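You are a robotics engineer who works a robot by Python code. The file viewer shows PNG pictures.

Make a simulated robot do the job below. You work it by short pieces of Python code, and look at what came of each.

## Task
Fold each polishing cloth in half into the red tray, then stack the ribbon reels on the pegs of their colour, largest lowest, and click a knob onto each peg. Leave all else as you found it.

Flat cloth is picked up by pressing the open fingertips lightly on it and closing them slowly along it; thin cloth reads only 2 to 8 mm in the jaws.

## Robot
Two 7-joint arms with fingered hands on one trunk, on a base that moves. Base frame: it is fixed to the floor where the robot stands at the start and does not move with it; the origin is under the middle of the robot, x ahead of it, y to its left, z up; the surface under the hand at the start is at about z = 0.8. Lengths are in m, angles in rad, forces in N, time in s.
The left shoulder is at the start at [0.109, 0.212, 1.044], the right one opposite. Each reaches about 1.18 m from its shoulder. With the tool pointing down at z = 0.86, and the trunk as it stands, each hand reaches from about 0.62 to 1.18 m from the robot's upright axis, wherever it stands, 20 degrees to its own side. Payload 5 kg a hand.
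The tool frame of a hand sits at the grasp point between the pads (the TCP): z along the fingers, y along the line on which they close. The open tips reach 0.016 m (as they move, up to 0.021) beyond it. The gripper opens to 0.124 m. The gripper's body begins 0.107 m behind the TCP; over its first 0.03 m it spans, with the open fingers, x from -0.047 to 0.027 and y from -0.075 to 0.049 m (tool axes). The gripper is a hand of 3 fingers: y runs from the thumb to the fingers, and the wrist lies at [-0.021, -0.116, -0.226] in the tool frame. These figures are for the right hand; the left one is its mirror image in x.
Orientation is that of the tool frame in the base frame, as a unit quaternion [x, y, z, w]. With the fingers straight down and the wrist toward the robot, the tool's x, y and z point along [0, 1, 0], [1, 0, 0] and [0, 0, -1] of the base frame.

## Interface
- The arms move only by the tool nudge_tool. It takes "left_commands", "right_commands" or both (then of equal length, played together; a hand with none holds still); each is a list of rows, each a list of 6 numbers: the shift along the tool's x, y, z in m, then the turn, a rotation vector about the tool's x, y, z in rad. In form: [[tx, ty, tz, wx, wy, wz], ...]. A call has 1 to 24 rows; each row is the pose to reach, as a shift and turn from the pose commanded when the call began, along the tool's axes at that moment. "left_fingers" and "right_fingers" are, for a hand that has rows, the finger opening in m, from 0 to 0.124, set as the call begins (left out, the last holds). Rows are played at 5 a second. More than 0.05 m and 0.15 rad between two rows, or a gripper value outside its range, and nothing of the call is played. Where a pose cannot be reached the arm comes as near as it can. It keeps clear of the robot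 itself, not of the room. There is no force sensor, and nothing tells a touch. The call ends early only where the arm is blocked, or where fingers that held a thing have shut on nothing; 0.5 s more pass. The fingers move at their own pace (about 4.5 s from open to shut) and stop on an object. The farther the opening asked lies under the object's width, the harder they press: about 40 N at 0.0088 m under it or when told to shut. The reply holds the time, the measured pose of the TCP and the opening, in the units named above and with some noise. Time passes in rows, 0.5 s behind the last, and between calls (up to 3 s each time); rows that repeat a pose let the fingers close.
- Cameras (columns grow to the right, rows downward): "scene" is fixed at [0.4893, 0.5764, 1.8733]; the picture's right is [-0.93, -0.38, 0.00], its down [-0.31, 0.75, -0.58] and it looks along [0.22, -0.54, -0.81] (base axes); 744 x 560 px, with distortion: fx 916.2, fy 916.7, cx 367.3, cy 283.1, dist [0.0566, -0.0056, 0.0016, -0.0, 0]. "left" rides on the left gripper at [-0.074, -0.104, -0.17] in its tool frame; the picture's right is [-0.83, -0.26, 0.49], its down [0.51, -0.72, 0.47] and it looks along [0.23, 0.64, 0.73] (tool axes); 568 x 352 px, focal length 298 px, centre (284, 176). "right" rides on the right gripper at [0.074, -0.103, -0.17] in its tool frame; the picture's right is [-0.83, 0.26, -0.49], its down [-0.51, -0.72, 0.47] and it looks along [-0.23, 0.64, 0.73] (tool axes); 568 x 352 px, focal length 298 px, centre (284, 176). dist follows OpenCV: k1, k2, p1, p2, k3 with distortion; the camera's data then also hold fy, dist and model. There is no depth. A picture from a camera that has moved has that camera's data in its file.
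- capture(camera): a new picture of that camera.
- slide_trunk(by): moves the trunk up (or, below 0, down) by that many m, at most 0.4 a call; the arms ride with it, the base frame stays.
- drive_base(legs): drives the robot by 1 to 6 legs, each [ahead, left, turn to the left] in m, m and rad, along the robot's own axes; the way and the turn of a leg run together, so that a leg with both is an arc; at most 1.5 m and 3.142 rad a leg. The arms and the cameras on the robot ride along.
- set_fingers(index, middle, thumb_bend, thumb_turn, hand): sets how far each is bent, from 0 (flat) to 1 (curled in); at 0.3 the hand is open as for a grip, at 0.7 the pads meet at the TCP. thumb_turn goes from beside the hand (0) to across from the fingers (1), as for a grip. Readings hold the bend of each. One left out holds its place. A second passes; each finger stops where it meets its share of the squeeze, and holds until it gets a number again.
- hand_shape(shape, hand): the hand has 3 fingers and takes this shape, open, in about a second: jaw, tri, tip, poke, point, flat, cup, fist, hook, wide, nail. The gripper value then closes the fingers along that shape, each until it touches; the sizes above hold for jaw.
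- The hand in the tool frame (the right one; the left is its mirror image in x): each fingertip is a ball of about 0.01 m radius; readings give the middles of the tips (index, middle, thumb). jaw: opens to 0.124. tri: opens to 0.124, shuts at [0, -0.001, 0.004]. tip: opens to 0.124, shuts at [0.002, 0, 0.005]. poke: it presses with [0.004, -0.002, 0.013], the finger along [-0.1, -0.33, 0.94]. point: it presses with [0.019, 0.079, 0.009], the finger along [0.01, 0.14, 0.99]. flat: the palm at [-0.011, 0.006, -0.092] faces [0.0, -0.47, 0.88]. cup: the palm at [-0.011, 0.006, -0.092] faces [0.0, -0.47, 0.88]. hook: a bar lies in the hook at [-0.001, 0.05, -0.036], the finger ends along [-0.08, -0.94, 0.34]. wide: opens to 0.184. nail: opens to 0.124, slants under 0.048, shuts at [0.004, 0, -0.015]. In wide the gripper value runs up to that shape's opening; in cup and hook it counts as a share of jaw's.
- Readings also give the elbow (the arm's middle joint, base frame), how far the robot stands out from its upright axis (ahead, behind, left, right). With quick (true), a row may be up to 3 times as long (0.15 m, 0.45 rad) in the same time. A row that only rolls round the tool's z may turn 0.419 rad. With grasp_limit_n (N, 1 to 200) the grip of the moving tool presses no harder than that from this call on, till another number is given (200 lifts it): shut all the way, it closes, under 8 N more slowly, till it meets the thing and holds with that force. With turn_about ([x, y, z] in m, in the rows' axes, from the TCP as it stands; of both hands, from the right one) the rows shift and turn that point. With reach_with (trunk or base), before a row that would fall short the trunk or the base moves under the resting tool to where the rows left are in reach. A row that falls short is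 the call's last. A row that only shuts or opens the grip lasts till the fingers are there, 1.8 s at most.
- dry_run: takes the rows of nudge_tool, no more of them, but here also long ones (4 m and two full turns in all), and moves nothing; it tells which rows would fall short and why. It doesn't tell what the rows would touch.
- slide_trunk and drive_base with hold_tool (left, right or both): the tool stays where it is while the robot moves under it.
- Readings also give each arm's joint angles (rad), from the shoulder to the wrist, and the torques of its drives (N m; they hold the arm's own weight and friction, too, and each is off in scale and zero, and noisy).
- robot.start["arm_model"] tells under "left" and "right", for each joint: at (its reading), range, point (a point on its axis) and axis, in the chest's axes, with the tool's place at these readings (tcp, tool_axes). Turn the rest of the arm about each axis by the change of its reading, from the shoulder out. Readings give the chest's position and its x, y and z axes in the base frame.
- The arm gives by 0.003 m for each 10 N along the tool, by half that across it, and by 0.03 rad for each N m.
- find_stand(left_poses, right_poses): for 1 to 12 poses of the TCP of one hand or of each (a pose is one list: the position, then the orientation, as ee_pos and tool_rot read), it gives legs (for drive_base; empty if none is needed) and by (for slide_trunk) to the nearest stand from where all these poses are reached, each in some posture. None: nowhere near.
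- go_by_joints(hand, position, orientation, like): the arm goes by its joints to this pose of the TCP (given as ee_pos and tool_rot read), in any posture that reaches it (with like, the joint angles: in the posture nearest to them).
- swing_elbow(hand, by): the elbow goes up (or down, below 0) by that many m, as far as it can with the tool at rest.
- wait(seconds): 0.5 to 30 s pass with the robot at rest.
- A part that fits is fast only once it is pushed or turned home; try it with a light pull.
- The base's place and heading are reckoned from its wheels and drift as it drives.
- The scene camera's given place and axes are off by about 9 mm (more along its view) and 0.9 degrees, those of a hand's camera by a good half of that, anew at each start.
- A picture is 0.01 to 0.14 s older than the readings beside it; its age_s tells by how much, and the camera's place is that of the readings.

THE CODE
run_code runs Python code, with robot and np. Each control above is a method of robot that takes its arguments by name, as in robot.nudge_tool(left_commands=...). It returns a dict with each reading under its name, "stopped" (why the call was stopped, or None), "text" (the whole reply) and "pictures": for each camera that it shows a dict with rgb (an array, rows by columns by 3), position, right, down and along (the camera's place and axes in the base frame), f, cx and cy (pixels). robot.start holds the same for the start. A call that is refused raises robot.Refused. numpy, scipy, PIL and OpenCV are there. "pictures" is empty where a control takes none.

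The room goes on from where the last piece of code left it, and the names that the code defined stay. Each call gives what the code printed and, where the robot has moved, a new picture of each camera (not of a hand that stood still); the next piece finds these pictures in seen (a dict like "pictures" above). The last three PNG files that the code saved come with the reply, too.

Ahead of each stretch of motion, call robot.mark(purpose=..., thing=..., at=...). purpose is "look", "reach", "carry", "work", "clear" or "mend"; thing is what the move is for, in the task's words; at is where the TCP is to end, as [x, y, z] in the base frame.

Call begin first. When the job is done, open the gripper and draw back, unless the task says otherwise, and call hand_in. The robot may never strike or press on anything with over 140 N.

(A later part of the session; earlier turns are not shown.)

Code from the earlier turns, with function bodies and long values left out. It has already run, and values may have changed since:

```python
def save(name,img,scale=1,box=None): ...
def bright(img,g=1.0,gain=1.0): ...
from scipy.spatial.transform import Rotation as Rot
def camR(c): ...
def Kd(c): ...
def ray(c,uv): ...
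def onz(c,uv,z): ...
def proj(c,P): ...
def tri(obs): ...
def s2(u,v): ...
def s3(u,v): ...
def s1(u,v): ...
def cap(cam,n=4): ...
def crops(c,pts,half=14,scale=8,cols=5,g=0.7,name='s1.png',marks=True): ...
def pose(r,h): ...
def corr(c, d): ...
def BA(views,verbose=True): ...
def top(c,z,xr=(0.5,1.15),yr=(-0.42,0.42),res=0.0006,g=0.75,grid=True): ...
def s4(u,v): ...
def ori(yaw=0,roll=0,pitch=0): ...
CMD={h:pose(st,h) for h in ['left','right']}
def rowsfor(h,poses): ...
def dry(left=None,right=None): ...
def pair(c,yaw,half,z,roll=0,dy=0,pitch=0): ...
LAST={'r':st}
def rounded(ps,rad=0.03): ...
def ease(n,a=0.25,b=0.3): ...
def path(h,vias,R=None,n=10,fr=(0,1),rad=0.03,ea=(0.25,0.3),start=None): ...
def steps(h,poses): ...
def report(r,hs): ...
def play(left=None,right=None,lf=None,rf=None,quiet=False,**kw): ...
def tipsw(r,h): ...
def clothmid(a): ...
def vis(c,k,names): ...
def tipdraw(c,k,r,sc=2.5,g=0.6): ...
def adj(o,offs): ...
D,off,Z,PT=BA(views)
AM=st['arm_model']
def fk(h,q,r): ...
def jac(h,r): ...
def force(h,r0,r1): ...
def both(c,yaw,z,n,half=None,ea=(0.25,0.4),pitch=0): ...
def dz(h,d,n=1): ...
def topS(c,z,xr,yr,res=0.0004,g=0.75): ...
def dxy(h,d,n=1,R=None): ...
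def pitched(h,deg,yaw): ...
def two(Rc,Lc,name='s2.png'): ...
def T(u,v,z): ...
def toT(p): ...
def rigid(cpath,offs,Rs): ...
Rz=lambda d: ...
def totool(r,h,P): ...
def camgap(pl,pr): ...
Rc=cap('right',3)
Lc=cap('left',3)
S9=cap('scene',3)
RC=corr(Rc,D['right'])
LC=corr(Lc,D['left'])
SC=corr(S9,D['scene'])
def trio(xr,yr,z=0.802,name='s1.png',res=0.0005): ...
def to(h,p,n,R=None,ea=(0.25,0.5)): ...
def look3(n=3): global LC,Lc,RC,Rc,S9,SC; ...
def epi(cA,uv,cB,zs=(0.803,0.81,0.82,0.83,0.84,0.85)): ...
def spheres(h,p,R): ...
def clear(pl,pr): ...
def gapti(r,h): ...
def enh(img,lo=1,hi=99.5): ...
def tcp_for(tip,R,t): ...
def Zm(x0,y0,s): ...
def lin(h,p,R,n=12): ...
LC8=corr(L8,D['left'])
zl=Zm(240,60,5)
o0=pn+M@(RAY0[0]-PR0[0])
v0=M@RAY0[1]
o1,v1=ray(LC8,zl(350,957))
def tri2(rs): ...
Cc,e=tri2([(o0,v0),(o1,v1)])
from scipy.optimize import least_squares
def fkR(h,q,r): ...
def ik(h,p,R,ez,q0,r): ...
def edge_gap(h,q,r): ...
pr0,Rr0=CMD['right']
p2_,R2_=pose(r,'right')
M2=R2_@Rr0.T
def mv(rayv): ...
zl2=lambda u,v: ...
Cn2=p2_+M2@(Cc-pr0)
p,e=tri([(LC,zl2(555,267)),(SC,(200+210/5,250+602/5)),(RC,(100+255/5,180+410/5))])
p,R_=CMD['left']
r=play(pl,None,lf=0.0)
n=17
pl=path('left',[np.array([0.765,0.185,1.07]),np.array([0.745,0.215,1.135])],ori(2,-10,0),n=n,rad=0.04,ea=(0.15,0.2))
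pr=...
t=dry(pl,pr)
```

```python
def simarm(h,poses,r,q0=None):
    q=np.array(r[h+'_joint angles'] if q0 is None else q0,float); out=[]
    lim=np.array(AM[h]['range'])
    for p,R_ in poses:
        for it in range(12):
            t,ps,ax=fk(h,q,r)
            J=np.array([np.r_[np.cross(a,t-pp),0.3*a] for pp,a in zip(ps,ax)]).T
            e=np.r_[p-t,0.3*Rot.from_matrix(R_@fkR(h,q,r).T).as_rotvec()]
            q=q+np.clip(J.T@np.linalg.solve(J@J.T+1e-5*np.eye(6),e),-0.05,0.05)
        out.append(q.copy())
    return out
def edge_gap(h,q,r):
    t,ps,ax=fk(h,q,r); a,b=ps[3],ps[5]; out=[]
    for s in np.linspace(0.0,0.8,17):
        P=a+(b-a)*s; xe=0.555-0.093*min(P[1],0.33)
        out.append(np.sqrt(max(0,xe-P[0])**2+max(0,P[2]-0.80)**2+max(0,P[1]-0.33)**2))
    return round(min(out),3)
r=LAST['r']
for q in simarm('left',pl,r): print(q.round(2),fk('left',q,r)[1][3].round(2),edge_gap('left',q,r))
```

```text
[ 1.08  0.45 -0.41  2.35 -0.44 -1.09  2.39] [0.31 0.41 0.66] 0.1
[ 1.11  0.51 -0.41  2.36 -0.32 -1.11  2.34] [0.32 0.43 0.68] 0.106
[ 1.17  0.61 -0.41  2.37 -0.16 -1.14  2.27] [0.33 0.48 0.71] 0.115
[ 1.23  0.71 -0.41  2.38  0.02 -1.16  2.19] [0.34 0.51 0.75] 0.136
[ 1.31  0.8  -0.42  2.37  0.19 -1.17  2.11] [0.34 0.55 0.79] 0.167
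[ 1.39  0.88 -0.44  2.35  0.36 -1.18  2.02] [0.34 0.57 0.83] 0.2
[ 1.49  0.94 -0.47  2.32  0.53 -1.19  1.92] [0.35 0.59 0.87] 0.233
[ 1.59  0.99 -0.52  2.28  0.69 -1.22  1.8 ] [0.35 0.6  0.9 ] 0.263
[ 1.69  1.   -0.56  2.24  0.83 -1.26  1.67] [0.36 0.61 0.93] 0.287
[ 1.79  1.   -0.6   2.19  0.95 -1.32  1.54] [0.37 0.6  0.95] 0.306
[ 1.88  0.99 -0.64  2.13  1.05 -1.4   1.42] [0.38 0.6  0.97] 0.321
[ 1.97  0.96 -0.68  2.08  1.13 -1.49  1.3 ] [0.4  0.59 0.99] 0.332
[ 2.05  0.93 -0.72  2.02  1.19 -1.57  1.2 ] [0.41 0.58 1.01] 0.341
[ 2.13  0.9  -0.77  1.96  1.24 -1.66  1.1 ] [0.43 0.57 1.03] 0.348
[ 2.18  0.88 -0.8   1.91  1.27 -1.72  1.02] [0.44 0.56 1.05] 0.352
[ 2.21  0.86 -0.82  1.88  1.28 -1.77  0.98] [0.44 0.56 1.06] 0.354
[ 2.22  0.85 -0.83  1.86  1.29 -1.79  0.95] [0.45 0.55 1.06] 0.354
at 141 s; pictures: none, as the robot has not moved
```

```python
robot.mark(purpose='mend',thing='yellow polishing cloth',at=pl[-1][0].round(3).tolist())
r=play(pl,pr)
print(r['left_elbow'],r['right_elbow'],gapti(r,'left'))
look3(4)
save('s1.png',bright(S9['rgb'],0.8)[230:560,180:520],4)
two(Rc,Lc)
```

```text
t 145.5 stopped None
left pos [0.7445 0.2163 1.1346] err mm [-0.5  1.3 -0.4] rot err [-0.004 -0.006 -0.002] w 0.0
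   tips [[-0.009, 0.007, 0.0055], [0.0171, 0.0001, 0.0041], [0.0008, -0.0049, 0.0035]] bend [0.7, 0.72, 0.7, 1.0] tq [37.29, 0.63, 16.67, -0.42, -0.65, 1.12, -0.03]
right pos [0.7354 0.0651 1.1202] err mm [0.4 0.1 0.2] rot err [-0.    -0.001  0.006] w 0.0
   tips [[0.0086, 0.0059, 0.0053], [-0.0154, 0.0163, 0.0029], [-0.0049, -0.0009, 0.0022]] bend [0.7, 0.68, 0.7, 1.0] tq [39.21, -0.53, 18.75, -5.75, -0.83, -1.25, 0.27]
[0.447, 0.5521, 1.0579] [0.503, -0.451, 1.1751] (np.float64(0.0155), np.float64(0.0171))
at 146 s; pictures: scene, right, left, s1.png, s2.png
```

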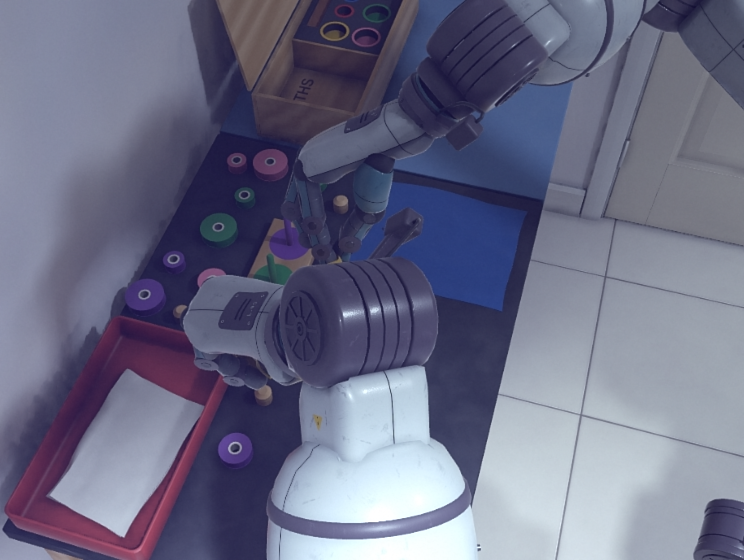

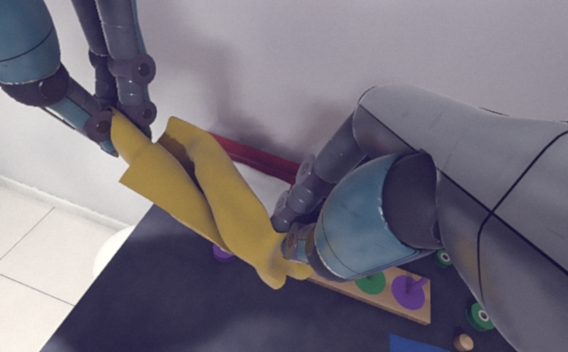

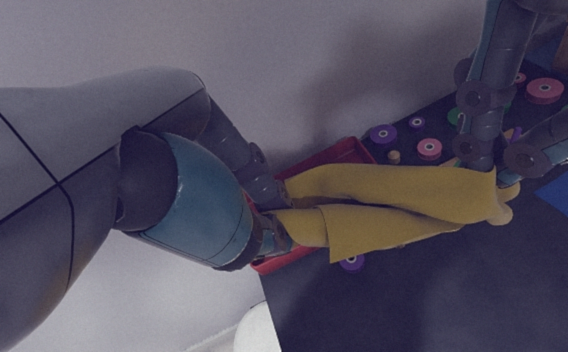

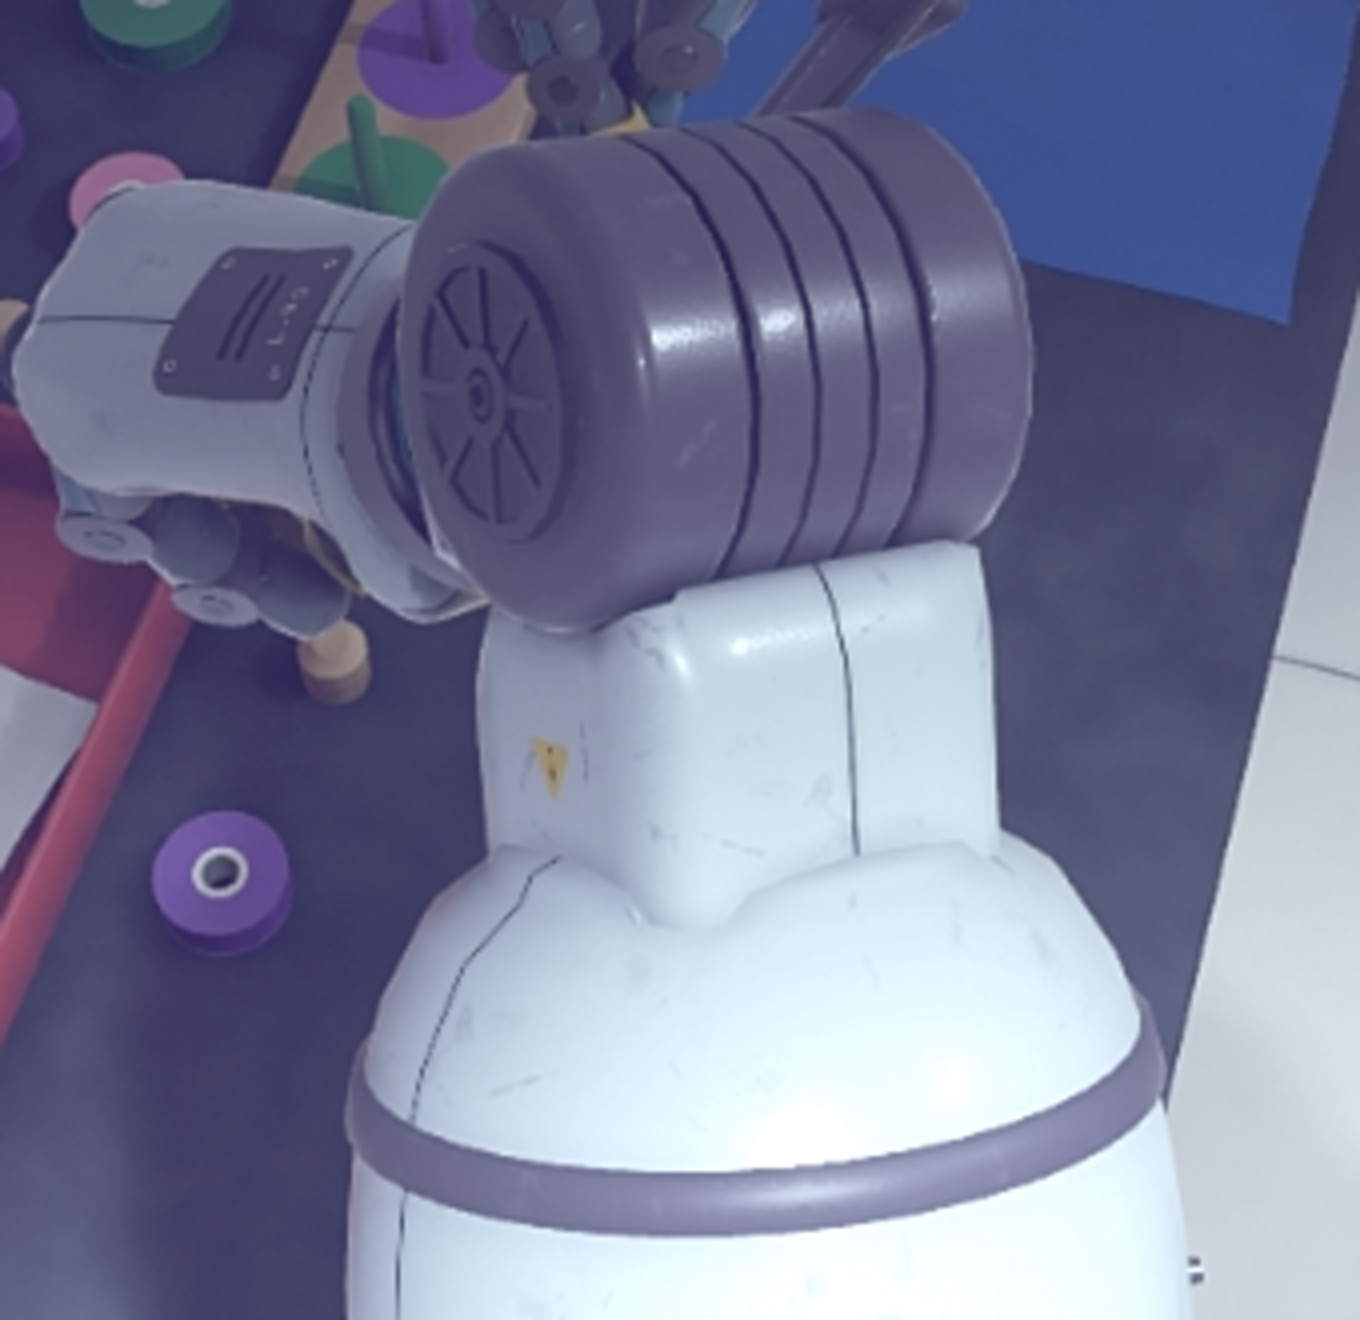

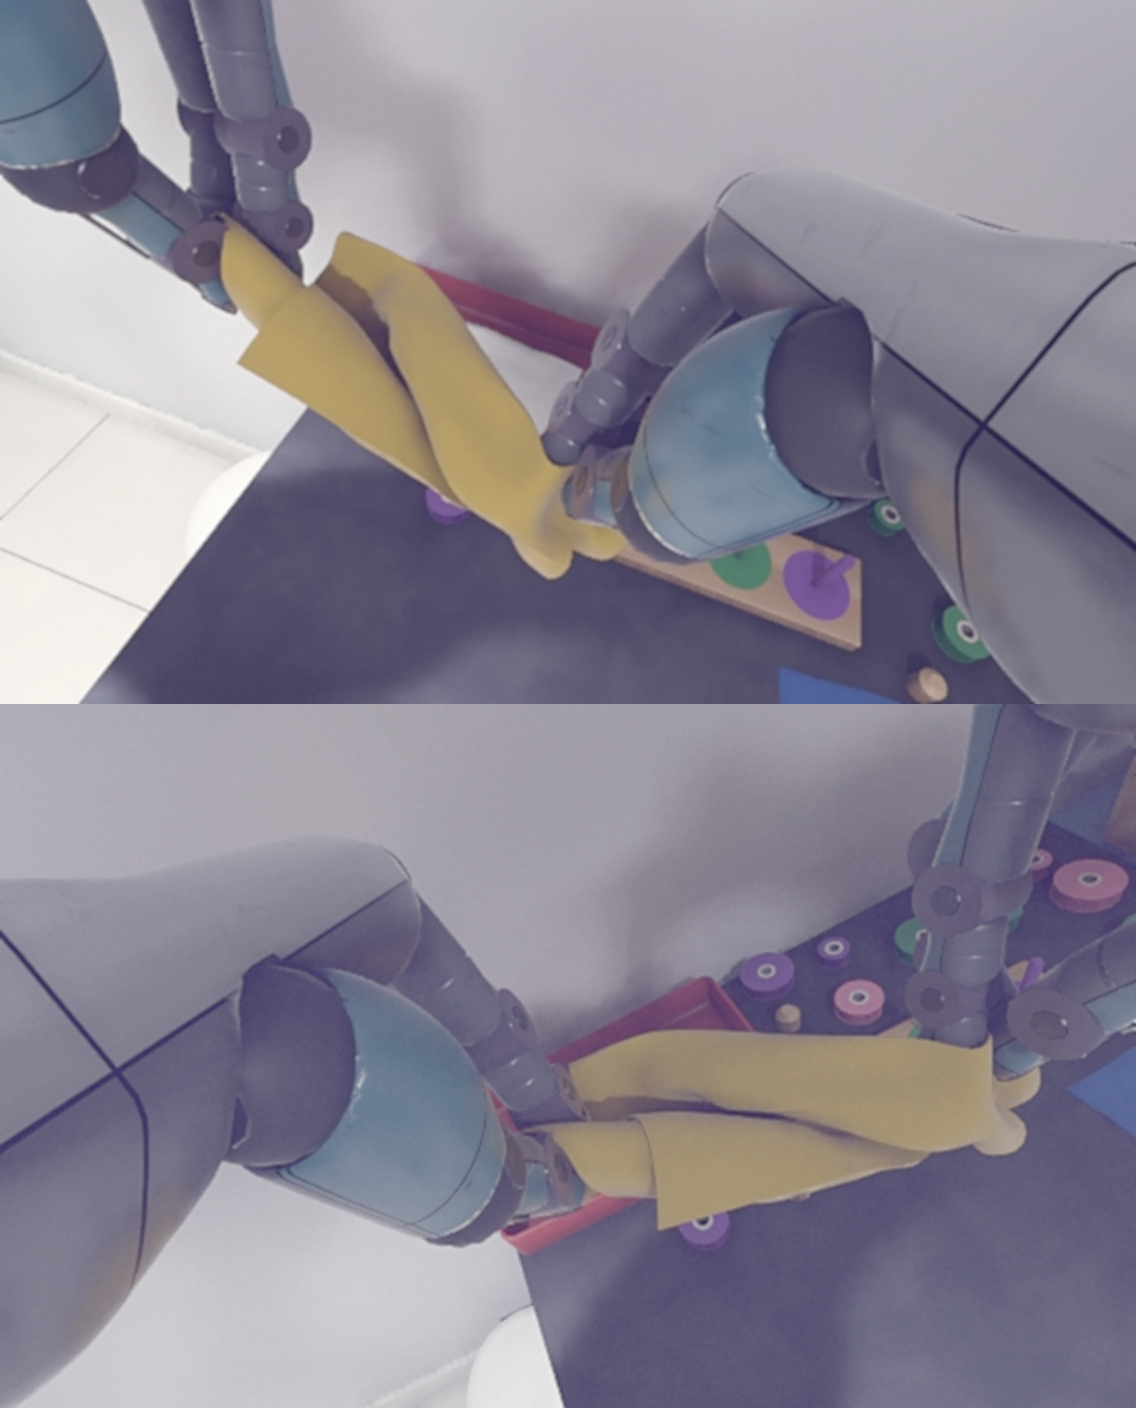

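```python
p,R_=CMD['right']
pr=[(p+np.array([0,0.003,0.002]),R_),(p+np.array([0,0.003,0.005]),R_),(p+np.array([0,-0.001,0.009]),R_)]
pr+=path('right',[p+np.array([0,-0.04,0.01]),np.array([0.735,0.02,1.03]),np.array([0.735,0.06,0.98])],ori(0,75,0),n=9,rad=0.03,start=pr[-1],ea=(0.1,0.3))
print(steps('right',pr),dry(None,pr),clear([CMD['left']]*len(pr),pr))
qs=simarm('right',pr,LAST['r']); print(qs[-1].round(2),fk('right',qs[-1],LAST['r'])[1][3].round(2),fk('right',qs[-1],LAST['r'])[1][5].round(2),edge_gap('right',qs[-1],LAST['r']))
```

```text
(np.float64(0.025828812630420892), 0.1270146780980743) every row is in reach
right fingertips at the last pose, as now bent (base frame): [[0.741, 0.069, 0.987], [0.751, 0.059, 0.965], [0.734, 0.061, 0.975]] (np.float64(0.074), 1, 0, 0)
[ 1.79  0.84 -1.09  2.12 -2.3   0.55 -1.2 ] [ 0.43 -0.55  0.91] [ 0.62 -0.16  1.02] 0.175
at 146 s; pictures: scene
```

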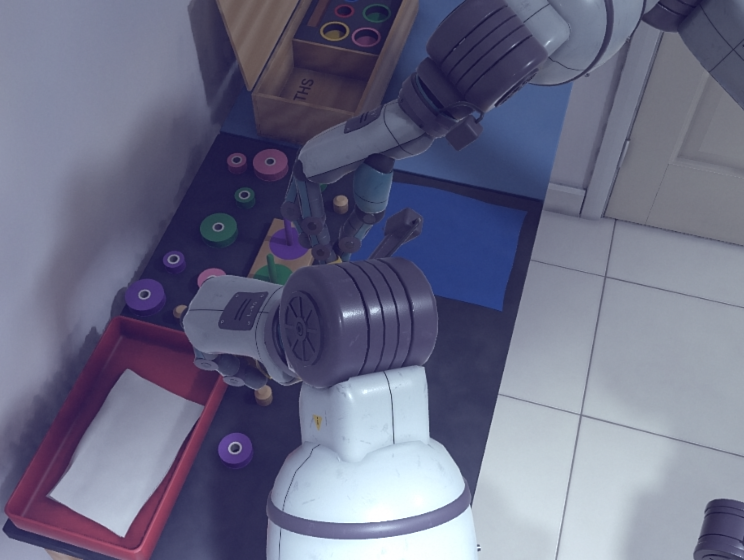

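```python
robot.mark(purpose='mend',thing='yellow polishing cloth',at=pr[-1][0].round(3).tolist())
r=play(None,pr,rf=0.045)
print(r['right_elbow'])
```

```text
t 148.7 stopped None
right pos [0.7359 0.0601 0.9798] err mm [ 0.9  0.1 -0.2] rot err [-0.001 -0.006  0.003] w 0.0446
   tips [[0.0081, 0.0327, 0.0046], [-0.0158, 0.0329, 0.0054], [0.0002, -0.0323, 0.0039]] bend [0.55, 0.55, 0.56, 1.0] tq [34.44, 7.64, 19.85, 5.43, -0.59, -1.91, 0.23]
[0.4271, -0.552, 0.928]
at 149 s; pictures: scene, right
```

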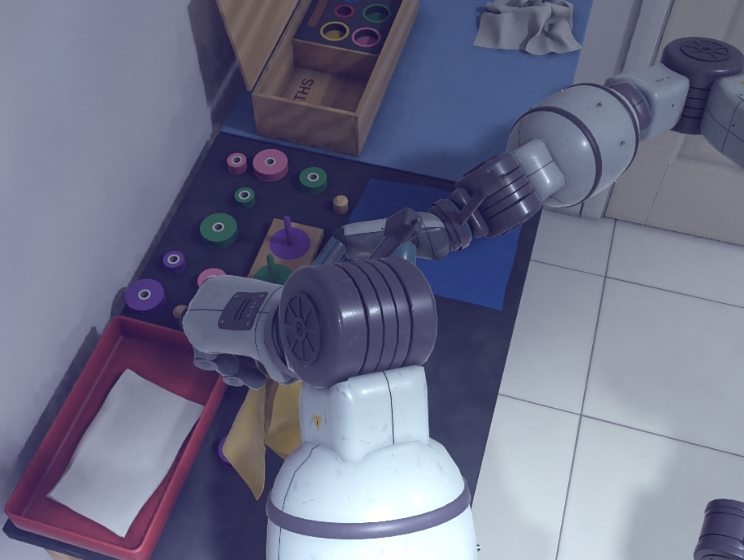

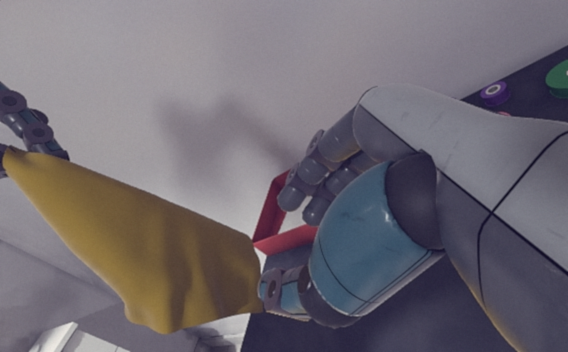

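```python
look3(6)
save('s1.png',bright(S9['rgb'],0.8)[230:560,180:520],3)
two(Rc,Lc)
```

```text
at 151 s; pictures: s1.png, s2.png
```

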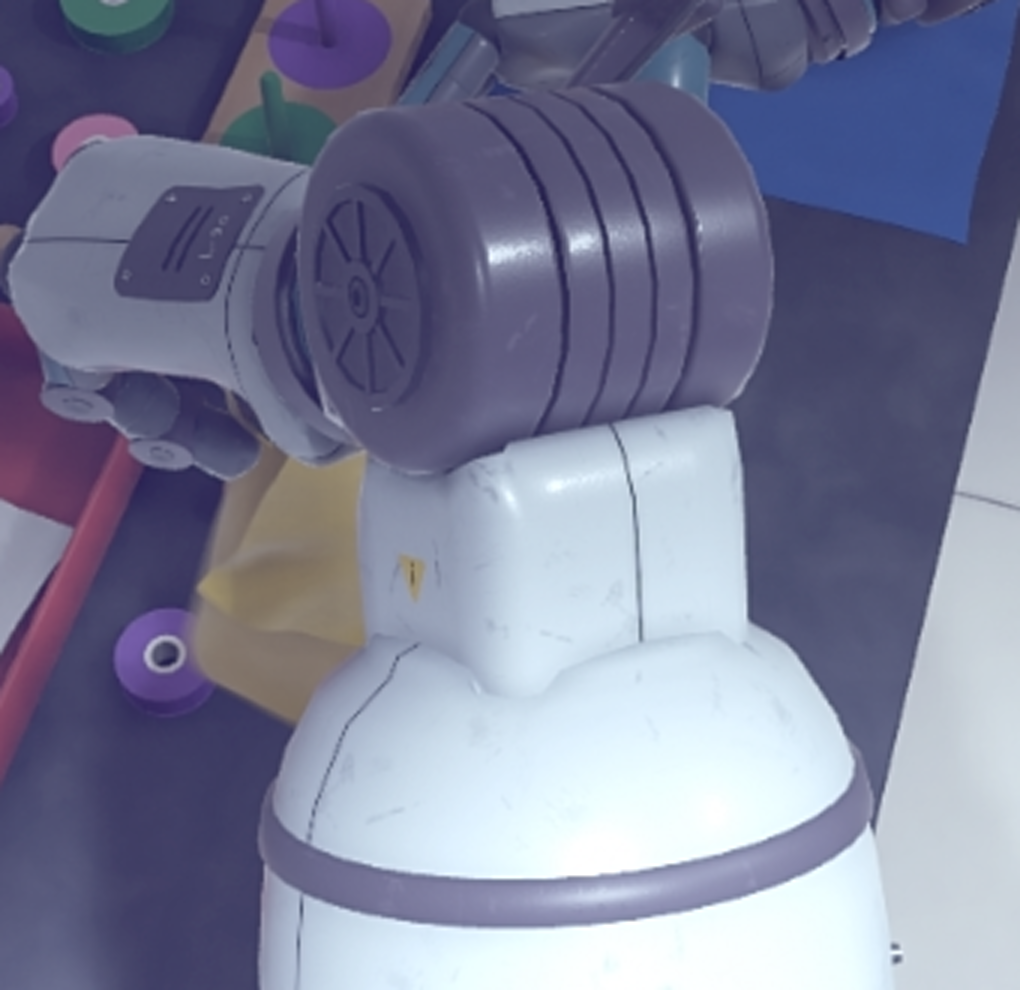

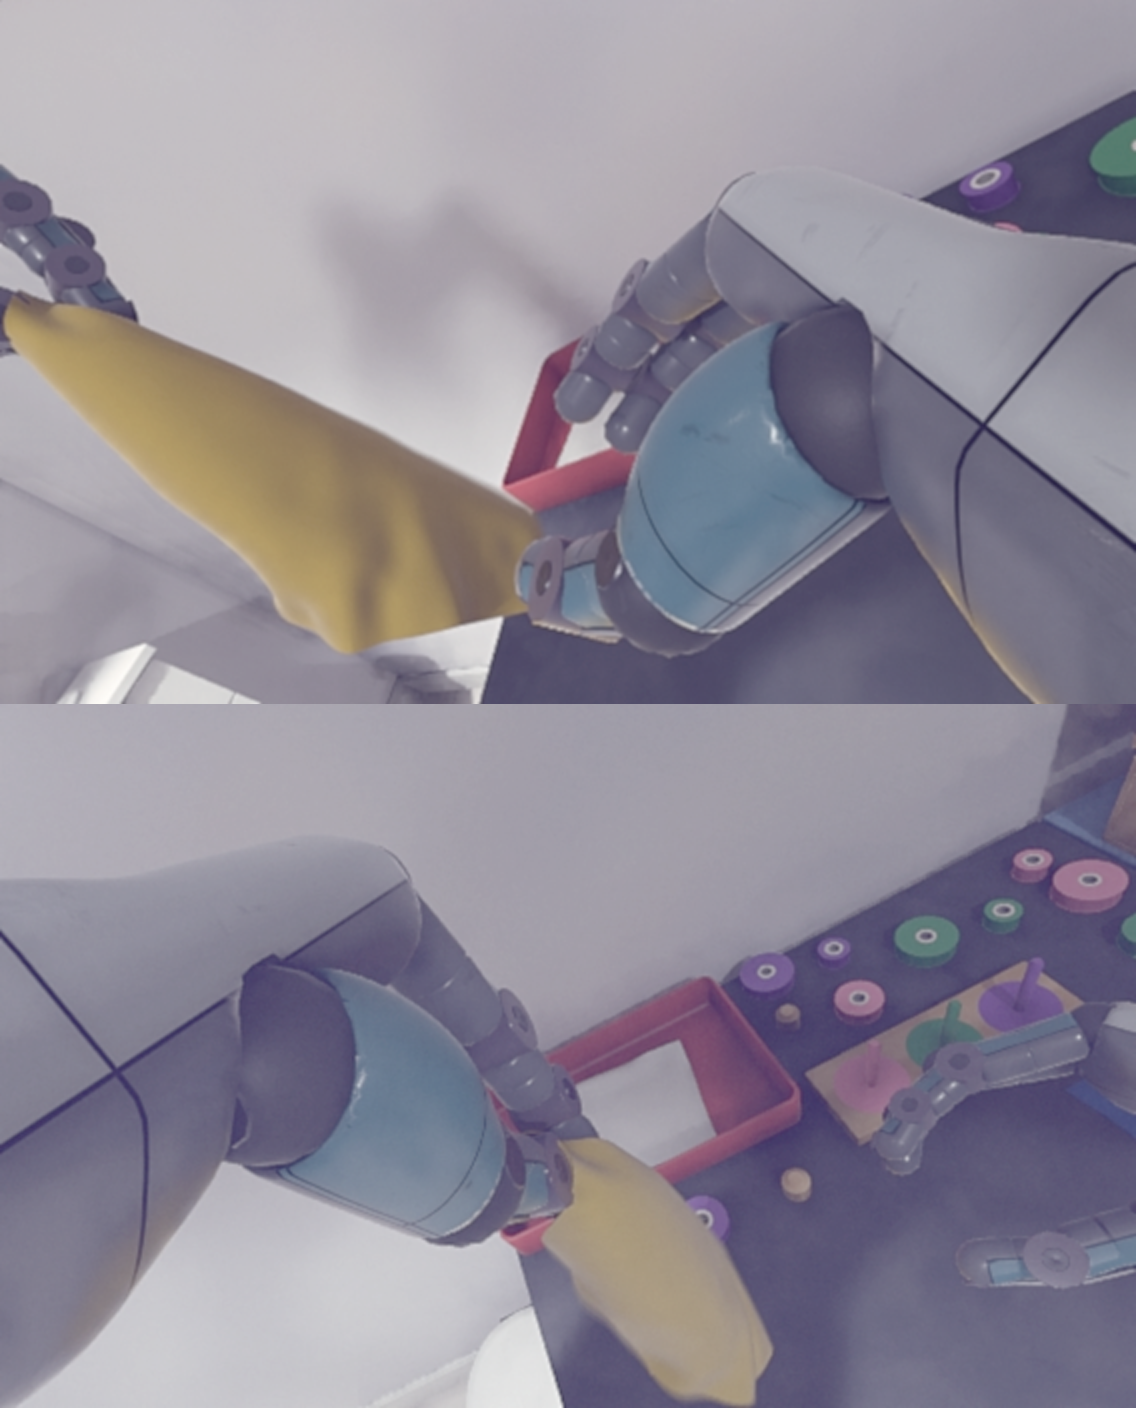

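```python
L8=cap('left',3); R8=cap('right',3); S8=cap('scene',3)
save('s1.png',enh(L8['rgb'][190:352,240:420]),7)
save('s2.png',enh(R8['rgb'][120:352,0:320]),5)
save('s3.png',enh(S8['rgb'][360:520,200:330]),7)
```

```text
at 154 s; pictures: s1.png, s2.png, s3.png
```

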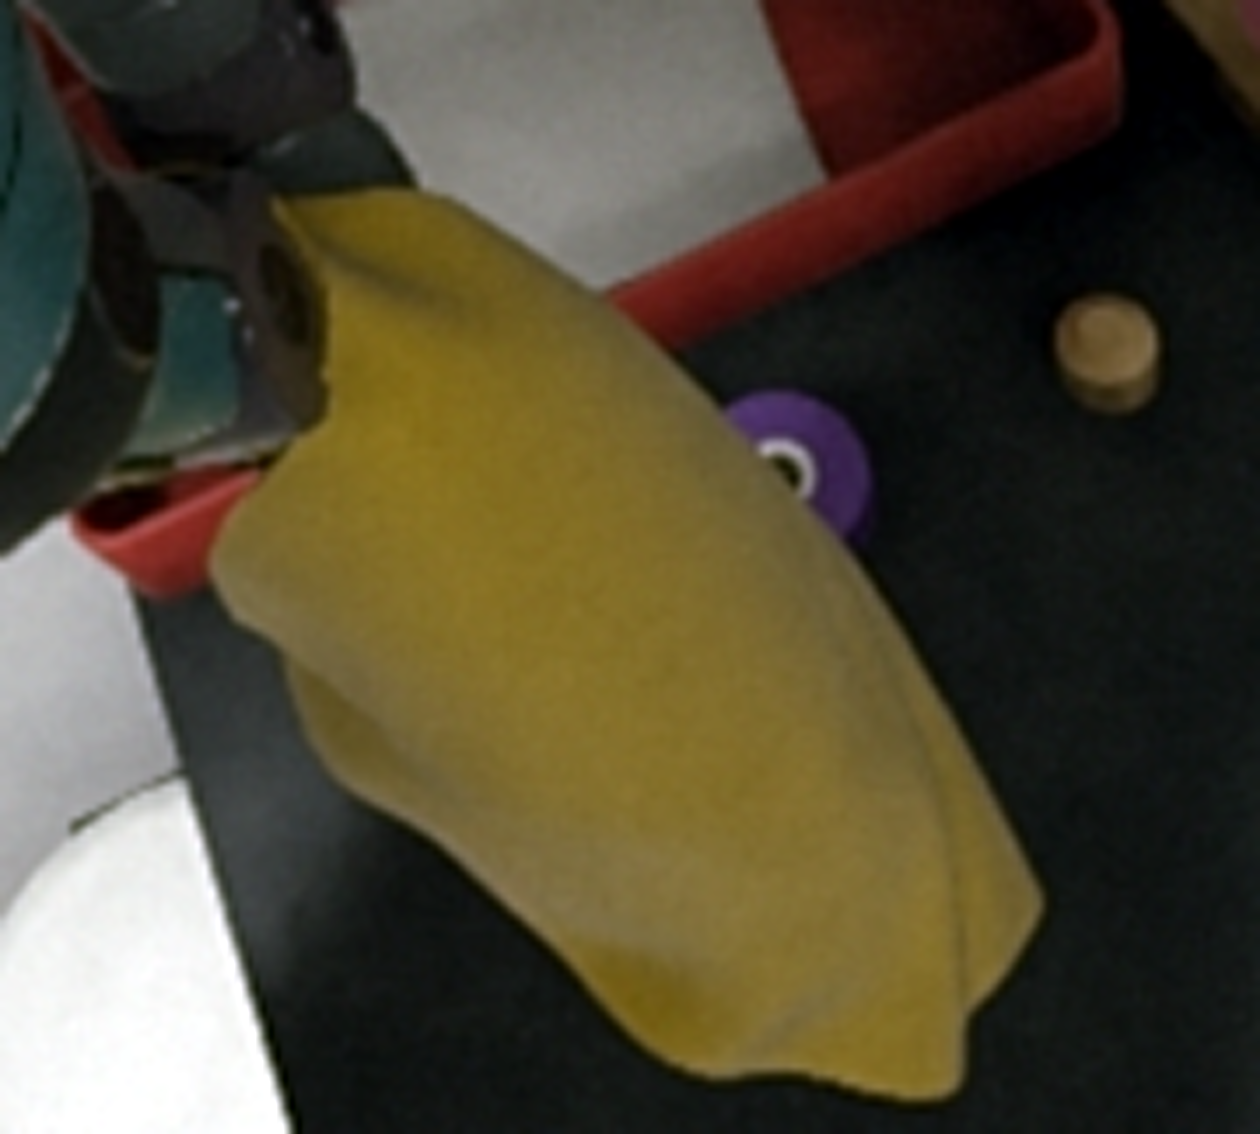

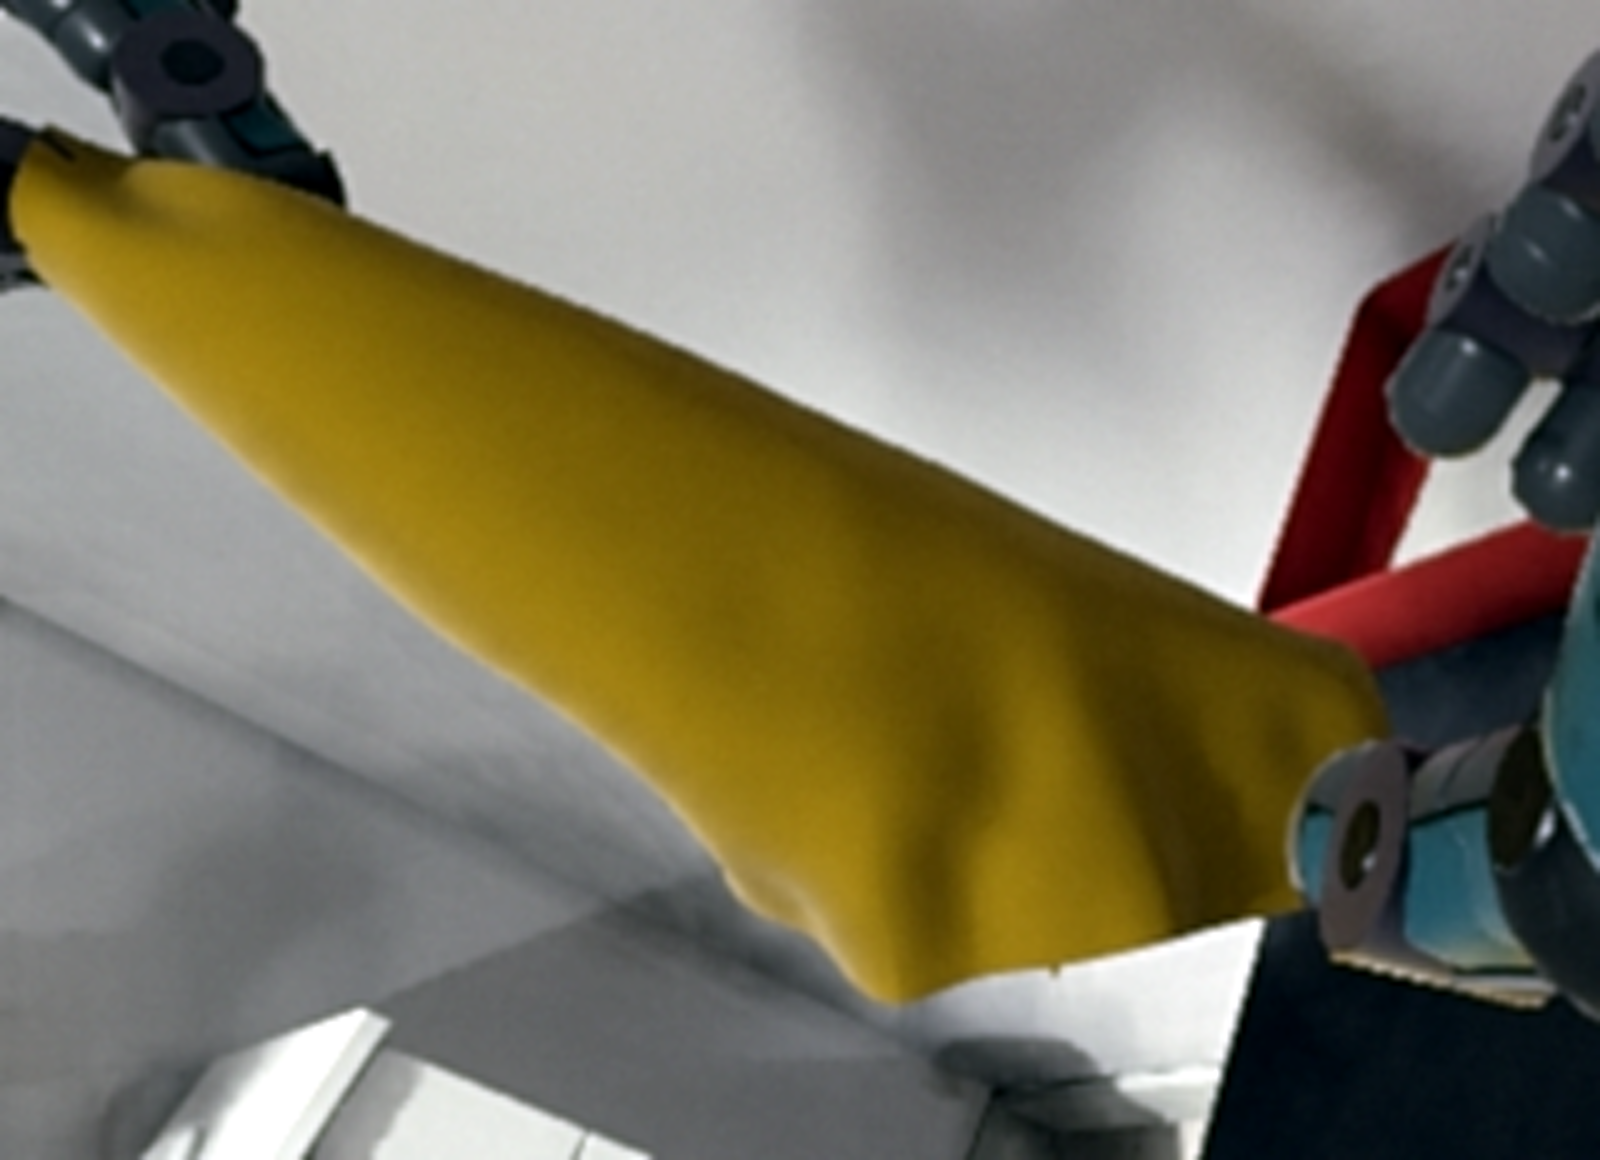

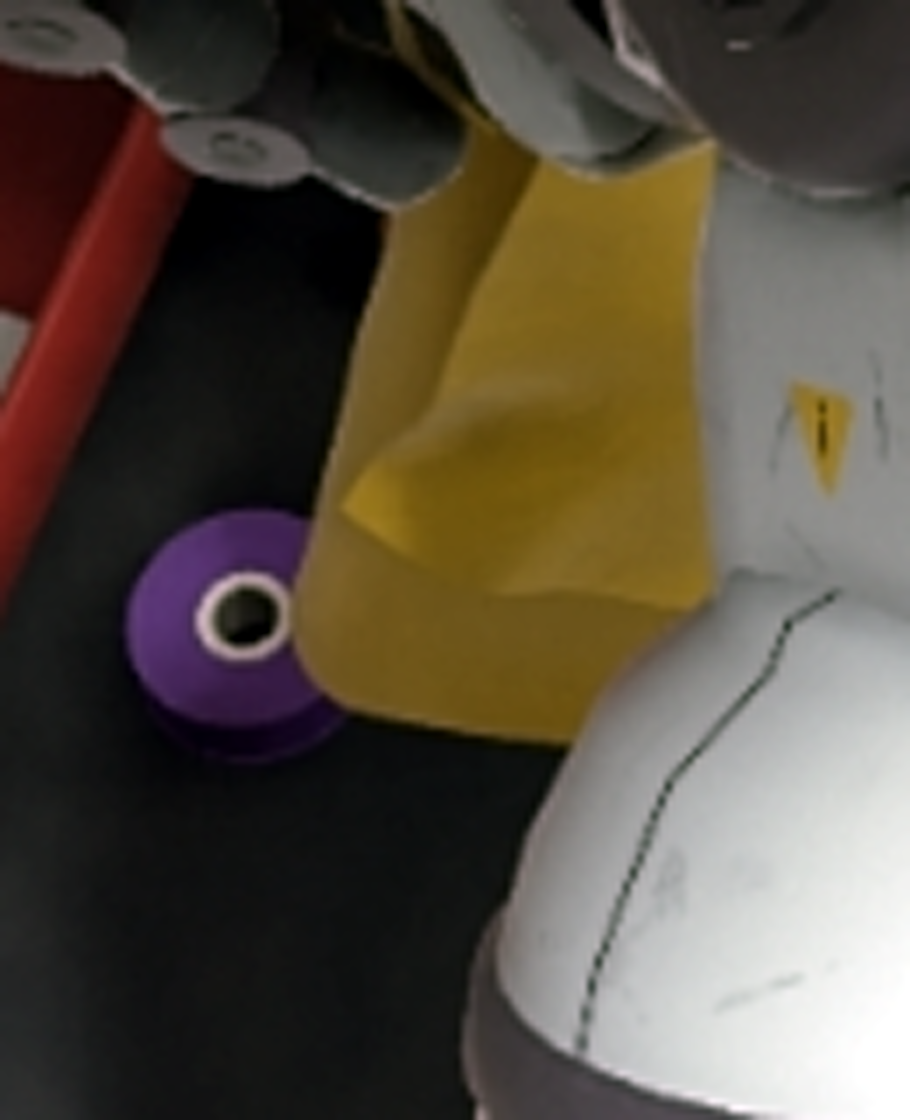

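```python
r=LAST['r']
for p in [(0.745,0.215,1.15),(0.76,0.15,1.17),(0.72,0.25,1.17)]:
  for y,ro,pi in [(90,-10,0),(100,-10,20),(115,-10,30),(130,-10,30),(130,-20,35),(145,-10,35)]:
    pp=path('left',[np.array(p)],ori(y,ro,pi),n=20); t=dry(pp); q=simarm('left',pp,r)[-1]
    print(p,y,ro,pi,t[:75].replace('\n',' | '),q.round(2))
for p in [(0.70,0.2,1.0),(0.72,0.13,1.02)]:
  for y,ro in [(-60,65),(-75,65),(-90,65),(-105,65),(-90,80)]:
    pp=path('right',[np.array(p)],ori(y,ro,0),n=14); t=dry(None,pp); q=simarm('right',pp,r)[-1]
    print(p,y,ro,t[:50].replace('\n',' | '),q.round(2),fk('right',q,r)[1][3].round(2),edge_gap('right',q,r))
```

```text
(0.745, 0.215, 1.15) 90 -10 0 left hand would fall short: row 17, 18, 19, 20 (row 17: joint 1, 6 at its e [ 2.31  0.5  -0.94  1.67  0.92 -2.68  2.22]
(0.745, 0.215, 1.15) 100 -10 20 every row is in reach | left fingertips at the last pose, as now bent (base f [ 2.22  0.51 -0.72  1.65  1.16 -2.62  2.54]
(0.745, 0.215, 1.15) 115 -10 30 every row is in reach | left fingertips at the last pose, as now bent (base f [ 2.13  0.45 -0.53  1.67  1.16 -2.66  2.83]
(0.745, 0.215, 1.15) 130 -10 30 left hand would fall short: row 18, 19, 20 (row 18: joint 1, 7 at its end ( [ 2.08  0.32 -0.4   1.65  0.94 -2.82  2.98]
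(0.745, 0.215, 1.15) 130 -20 35 left hand would fall short: row 17, 18, 19, 20 (row 17: joint 6, 7 at its e [ 2.05  0.37 -0.45  1.79  0.84 -2.72  2.91]
(0.745, 0.215, 1.15) 145 -10 35 left hand would fall short: row 15, 16, 17, 18, 19, 20 (row 15: joint 1, 7  [ 2.03  0.22 -0.29  1.67  0.71 -2.87  3.09]
(0.76, 0.15, 1.17) 90 -10 0 left hand would fall short: row 16, 17, 18, 19, 20 (row 16: joint 1, 6 at i [ 2.36  0.37 -0.96  1.55  0.9  -2.69  2.25]
(0.76, 0.15, 1.17) 100 -10 20 every row is in reach | left fingertips at the last pose, as now bent (base f [ 2.26  0.37 -0.72  1.55  1.1  -2.64  2.57]
(0.76, 0.15, 1.17) 115 -10 30 every row is in reach | left fingertips at the last pose, as now bent (base f [ 2.17  0.31 -0.54  1.58  1.07 -2.68  2.85]
(0.76, 0.15, 1.17) 130 -10 30 left hand would fall short: row 17, 18, 19, 20 (row 17: joint 1, 7 at its e [ 2.13  0.19 -0.42  1.55  0.84 -2.82  2.98]
(0.76, 0.15, 1.17) 130 -20 35 left hand would fall short: row 16, 17, 18, 19, 20 (row 16: joint 6, 7 at i [ 2.1   0.24 -0.47  1.7   0.74 -2.73  2.92]
(0.76, 0.15, 1.17) 145 -10 35 left hand would fall short: row 15, 16, 17, 18, 19, 20 (row 15: joint 1, 7  [ 2.09  0.1  -0.31  1.58  0.61 -2.86  3.09]
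(0.72, 0.25, 1.17) 90 -10 0 left hand would fall short: row 15, 16, 17, 18, 19, 20 (row 15: joint 1, 6  [ 2.34  0.57 -0.93  1.72  0.97 -2.7   2.2 ]
(0.72, 0.25, 1.17) 100 -10 20 every row is in reach | left fingertips at the last pose, as now bent (base f [ 2.25  0.58 -0.7   1.69  1.23 -2.64  2.54]
(0.72, 0.25, 1.17) 115 -10 30 every row is in reach | left fingertips at the last pose, as now bent (base f [ 2.16  0.52 -0.52  1.7   1.26 -2.68  2.86]
(0.72, 0.25, 1.17) 130 -10 30 left hand would fall short: row 18, 19, 20 (row 18: joint 1, 7 at its end ( [ 2.1   0.37 -0.38  1.68  1.04 -2.86  3.02]
(0.72, 0.25, 1.17) 130 -20 35 left hand would fall short: row 18, 19, 20 (row 18: joint 1, 7 at its end ( [ 2.08  0.44 -0.42  1.83  0.94 -2.75  2.94]
(0.72, 0.25, 1.17) 145 -10 35 left hand would fall short: row 16, 17, 18, 19, 20 (row 16: joint 1, 7 at i [ 2.06  0.27 -0.26  1.71  0.8  -2.92  3.12]
(0.7, 0.2, 1.0) -60 65 every row is in reach | right fingertips at the last [ 1.99  0.07 -1.3   2.06 -3.05  2.18 -0.45] [ 0.58 -0.21  0.94] 0.136
(0.7, 0.2, 1.0) -75 65 every row is in reach | right fingertips at the last [ 2.   -0.05 -1.32  1.92 -3.12  2.4  -0.39] [ 0.57 -0.15  0.94] 0.14
(0.7, 0.2, 1.0) -90 65 every row is in reach | right fingertips at the last [ 2.01 -0.16 -1.32  1.74 -3.19  2.57 -0.33] [ 0.56 -0.1   0.94] 0.144
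(0.7, 0.2, 1.0) -105 65 right hand would fall short: row 5 (row 5: joint 5 [ 2.01 -0.26 -1.3   1.53 -3.24  2.7  -0.28] [ 0.55 -0.06  0.95] 0.148
(0.7, 0.2, 1.0) -90 80 right hand would fall short: row 5, 6, 7, 8, 9, 10 [ 1.81 -0.18 -1.3   1.76 -3.79  2.43 -0.56] [ 0.54 -0.09  0.86] 0.065
(0.72, 0.13, 1.02) -60 65 every row is in reach | right fingertips at the last [ 2.03  0.22 -1.26  2.15 -2.97  2.13 -0.46] [ 0.57 -0.28  0.95] 0.154
(0.72, 0.13, 1.02) -75 65 every row is in reach | right fingertips at the last [ 2.04  0.1  -1.29  2.02 -3.04  2.37 -0.39] [ 0.58 -0.22  0.96] 0.158
(0.72, 0.13, 1.02) -90 65 every row is in reach | right fingertips at the last [ 2.05 -0.01 -1.3   1.86 -3.1   2.56 -0.33] [ 0.58 -0.17  0.96] 0.162
(0.72, 0.13, 1.02) -105 65 every row is in reach | right fingertips at the last [ 2.05 -0.11 -1.29  1.67 -3.17  2.71 -0.29] [ 0.57 -0.12  0.96] 0.164
(0.72, 0.13, 1.02) -90 80 right hand would fall short: row 5, 6, 7, 8, 9, 10 [ 1.84 -0.04 -1.25  1.89 -3.73  2.42 -0.59] [ 0.55 -0.16  0.87] 0.07
at 156 s; pictures: scene
```

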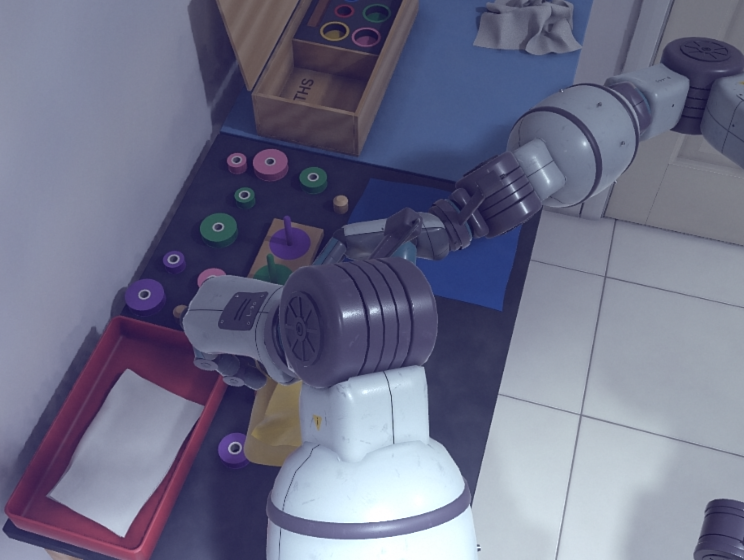

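```python
S8=cap('scene',2); SC8=corr(S8,D['scene']); L8=cap('left',2); R8=cap('right',2)
save('s3.png',enh(S8['rgb'][360:520,200:330]),7)
def simlim(h,poses,r,q0=None,m=0.03):
    q=np.array(r[h+'_joint angles'] if q0 is None else q0,float); out=[]; lim=np.array(AM[h]['range'])
    for p,R_ in poses:
        qp=q.copy()
        def f(x):
            t,ps,ax=fk(h,x,r)
            return np.r_[(t-p)*30,9*Rot.from_matrix(R_.T@fkR(h,x,r)).as_rotvec(),0.05*(x-qp)]
        q=least_squares(f,np.clip(q,lim[:,0]+m+1e-6,lim[:,1]-m-1e-6),bounds=(lim[:,0]+m,lim[:,1]-m)).x; out.append(q.copy())
    return out
r=LAST['r']
pp=path('left',[np.array([0.75,0.20,1.16])],ori(112,-10,28),n=18)
for q in simlim('left',pp,r)[2::3]: print('L',q.round(2),fk('left',q,r)[1][3].round(2),fk('left',q,r)[1][5].round(2))
for y,ro in [(-55,55),(-70,55),(-85,55),(-70,65)]:
    pp=path('right',[np.array([0.70,0.20,1.0])],ori(y,ro,0),n=12); q=simlim('right',pp,r)[-1]
    print('R',y,ro,q.round(2),fk('right',q,r)[1][3].round(2),fk('right',q,r)[1][5].round(2),edge_gap('right',q,r),dry(None,pp)[:40])
```

```text
L [ 2.23  0.83 -0.83  1.87  1.25 -1.86  1.11] [0.45 0.55 1.06] [0.63 0.26 1.36]
L [ 2.31  0.8  -0.92  1.85  1.24 -1.98  1.51] [0.46 0.54 1.09] [0.63 0.23 1.37]
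L [ 2.54  0.82 -1.22  1.8   1.41 -1.98  1.97] [0.44 0.54 1.16] [0.64 0.21 1.38]
L [ 2.73  0.78 -1.47  1.73  1.6  -1.98  2.39] [0.43 0.52 1.22] [0.66 0.19 1.39]
L [ 2.83  0.74 -1.61  1.66  1.77 -1.98  2.73] [0.42 0.51 1.25] [0.68 0.18 1.4 ]
L [ 2.85  0.73 -1.64  1.63  1.83 -1.98  2.85] [0.42 0.5  1.26] [0.69 0.18 1.41]
R -55 55 [ 2.38  0.15 -1.53  2.05 -2.47  1.98 -0.17] [ 0.58 -0.25  1.11] [0.47 0.18 1.11] 0.31 every row is in reach
right fingertips a
R -70 55 [ 2.64  0.01 -1.74  1.92 -2.12  1.98  0.19] [ 0.55 -0.18  1.22] [0.48 0.24 1.11] 0.338 every row is in reach
right fingertips a
R -85 55 [ 2.77 -0.13 -1.86  1.76 -1.82  1.98  0.4 ] [ 0.52 -0.11  1.27] [0.49 0.3  1.11] 0.346 every row is in reach
right fingertips a
R -70 65 [ 2.66 -0.02 -1.82  1.97 -2.22  1.98  0.36] [ 0.55 -0.17  1.23] [0.46 0.24 1.08] 0.313 every row is in reach
right fingertips a
at 156 s; pictures: scene, s3.png
```

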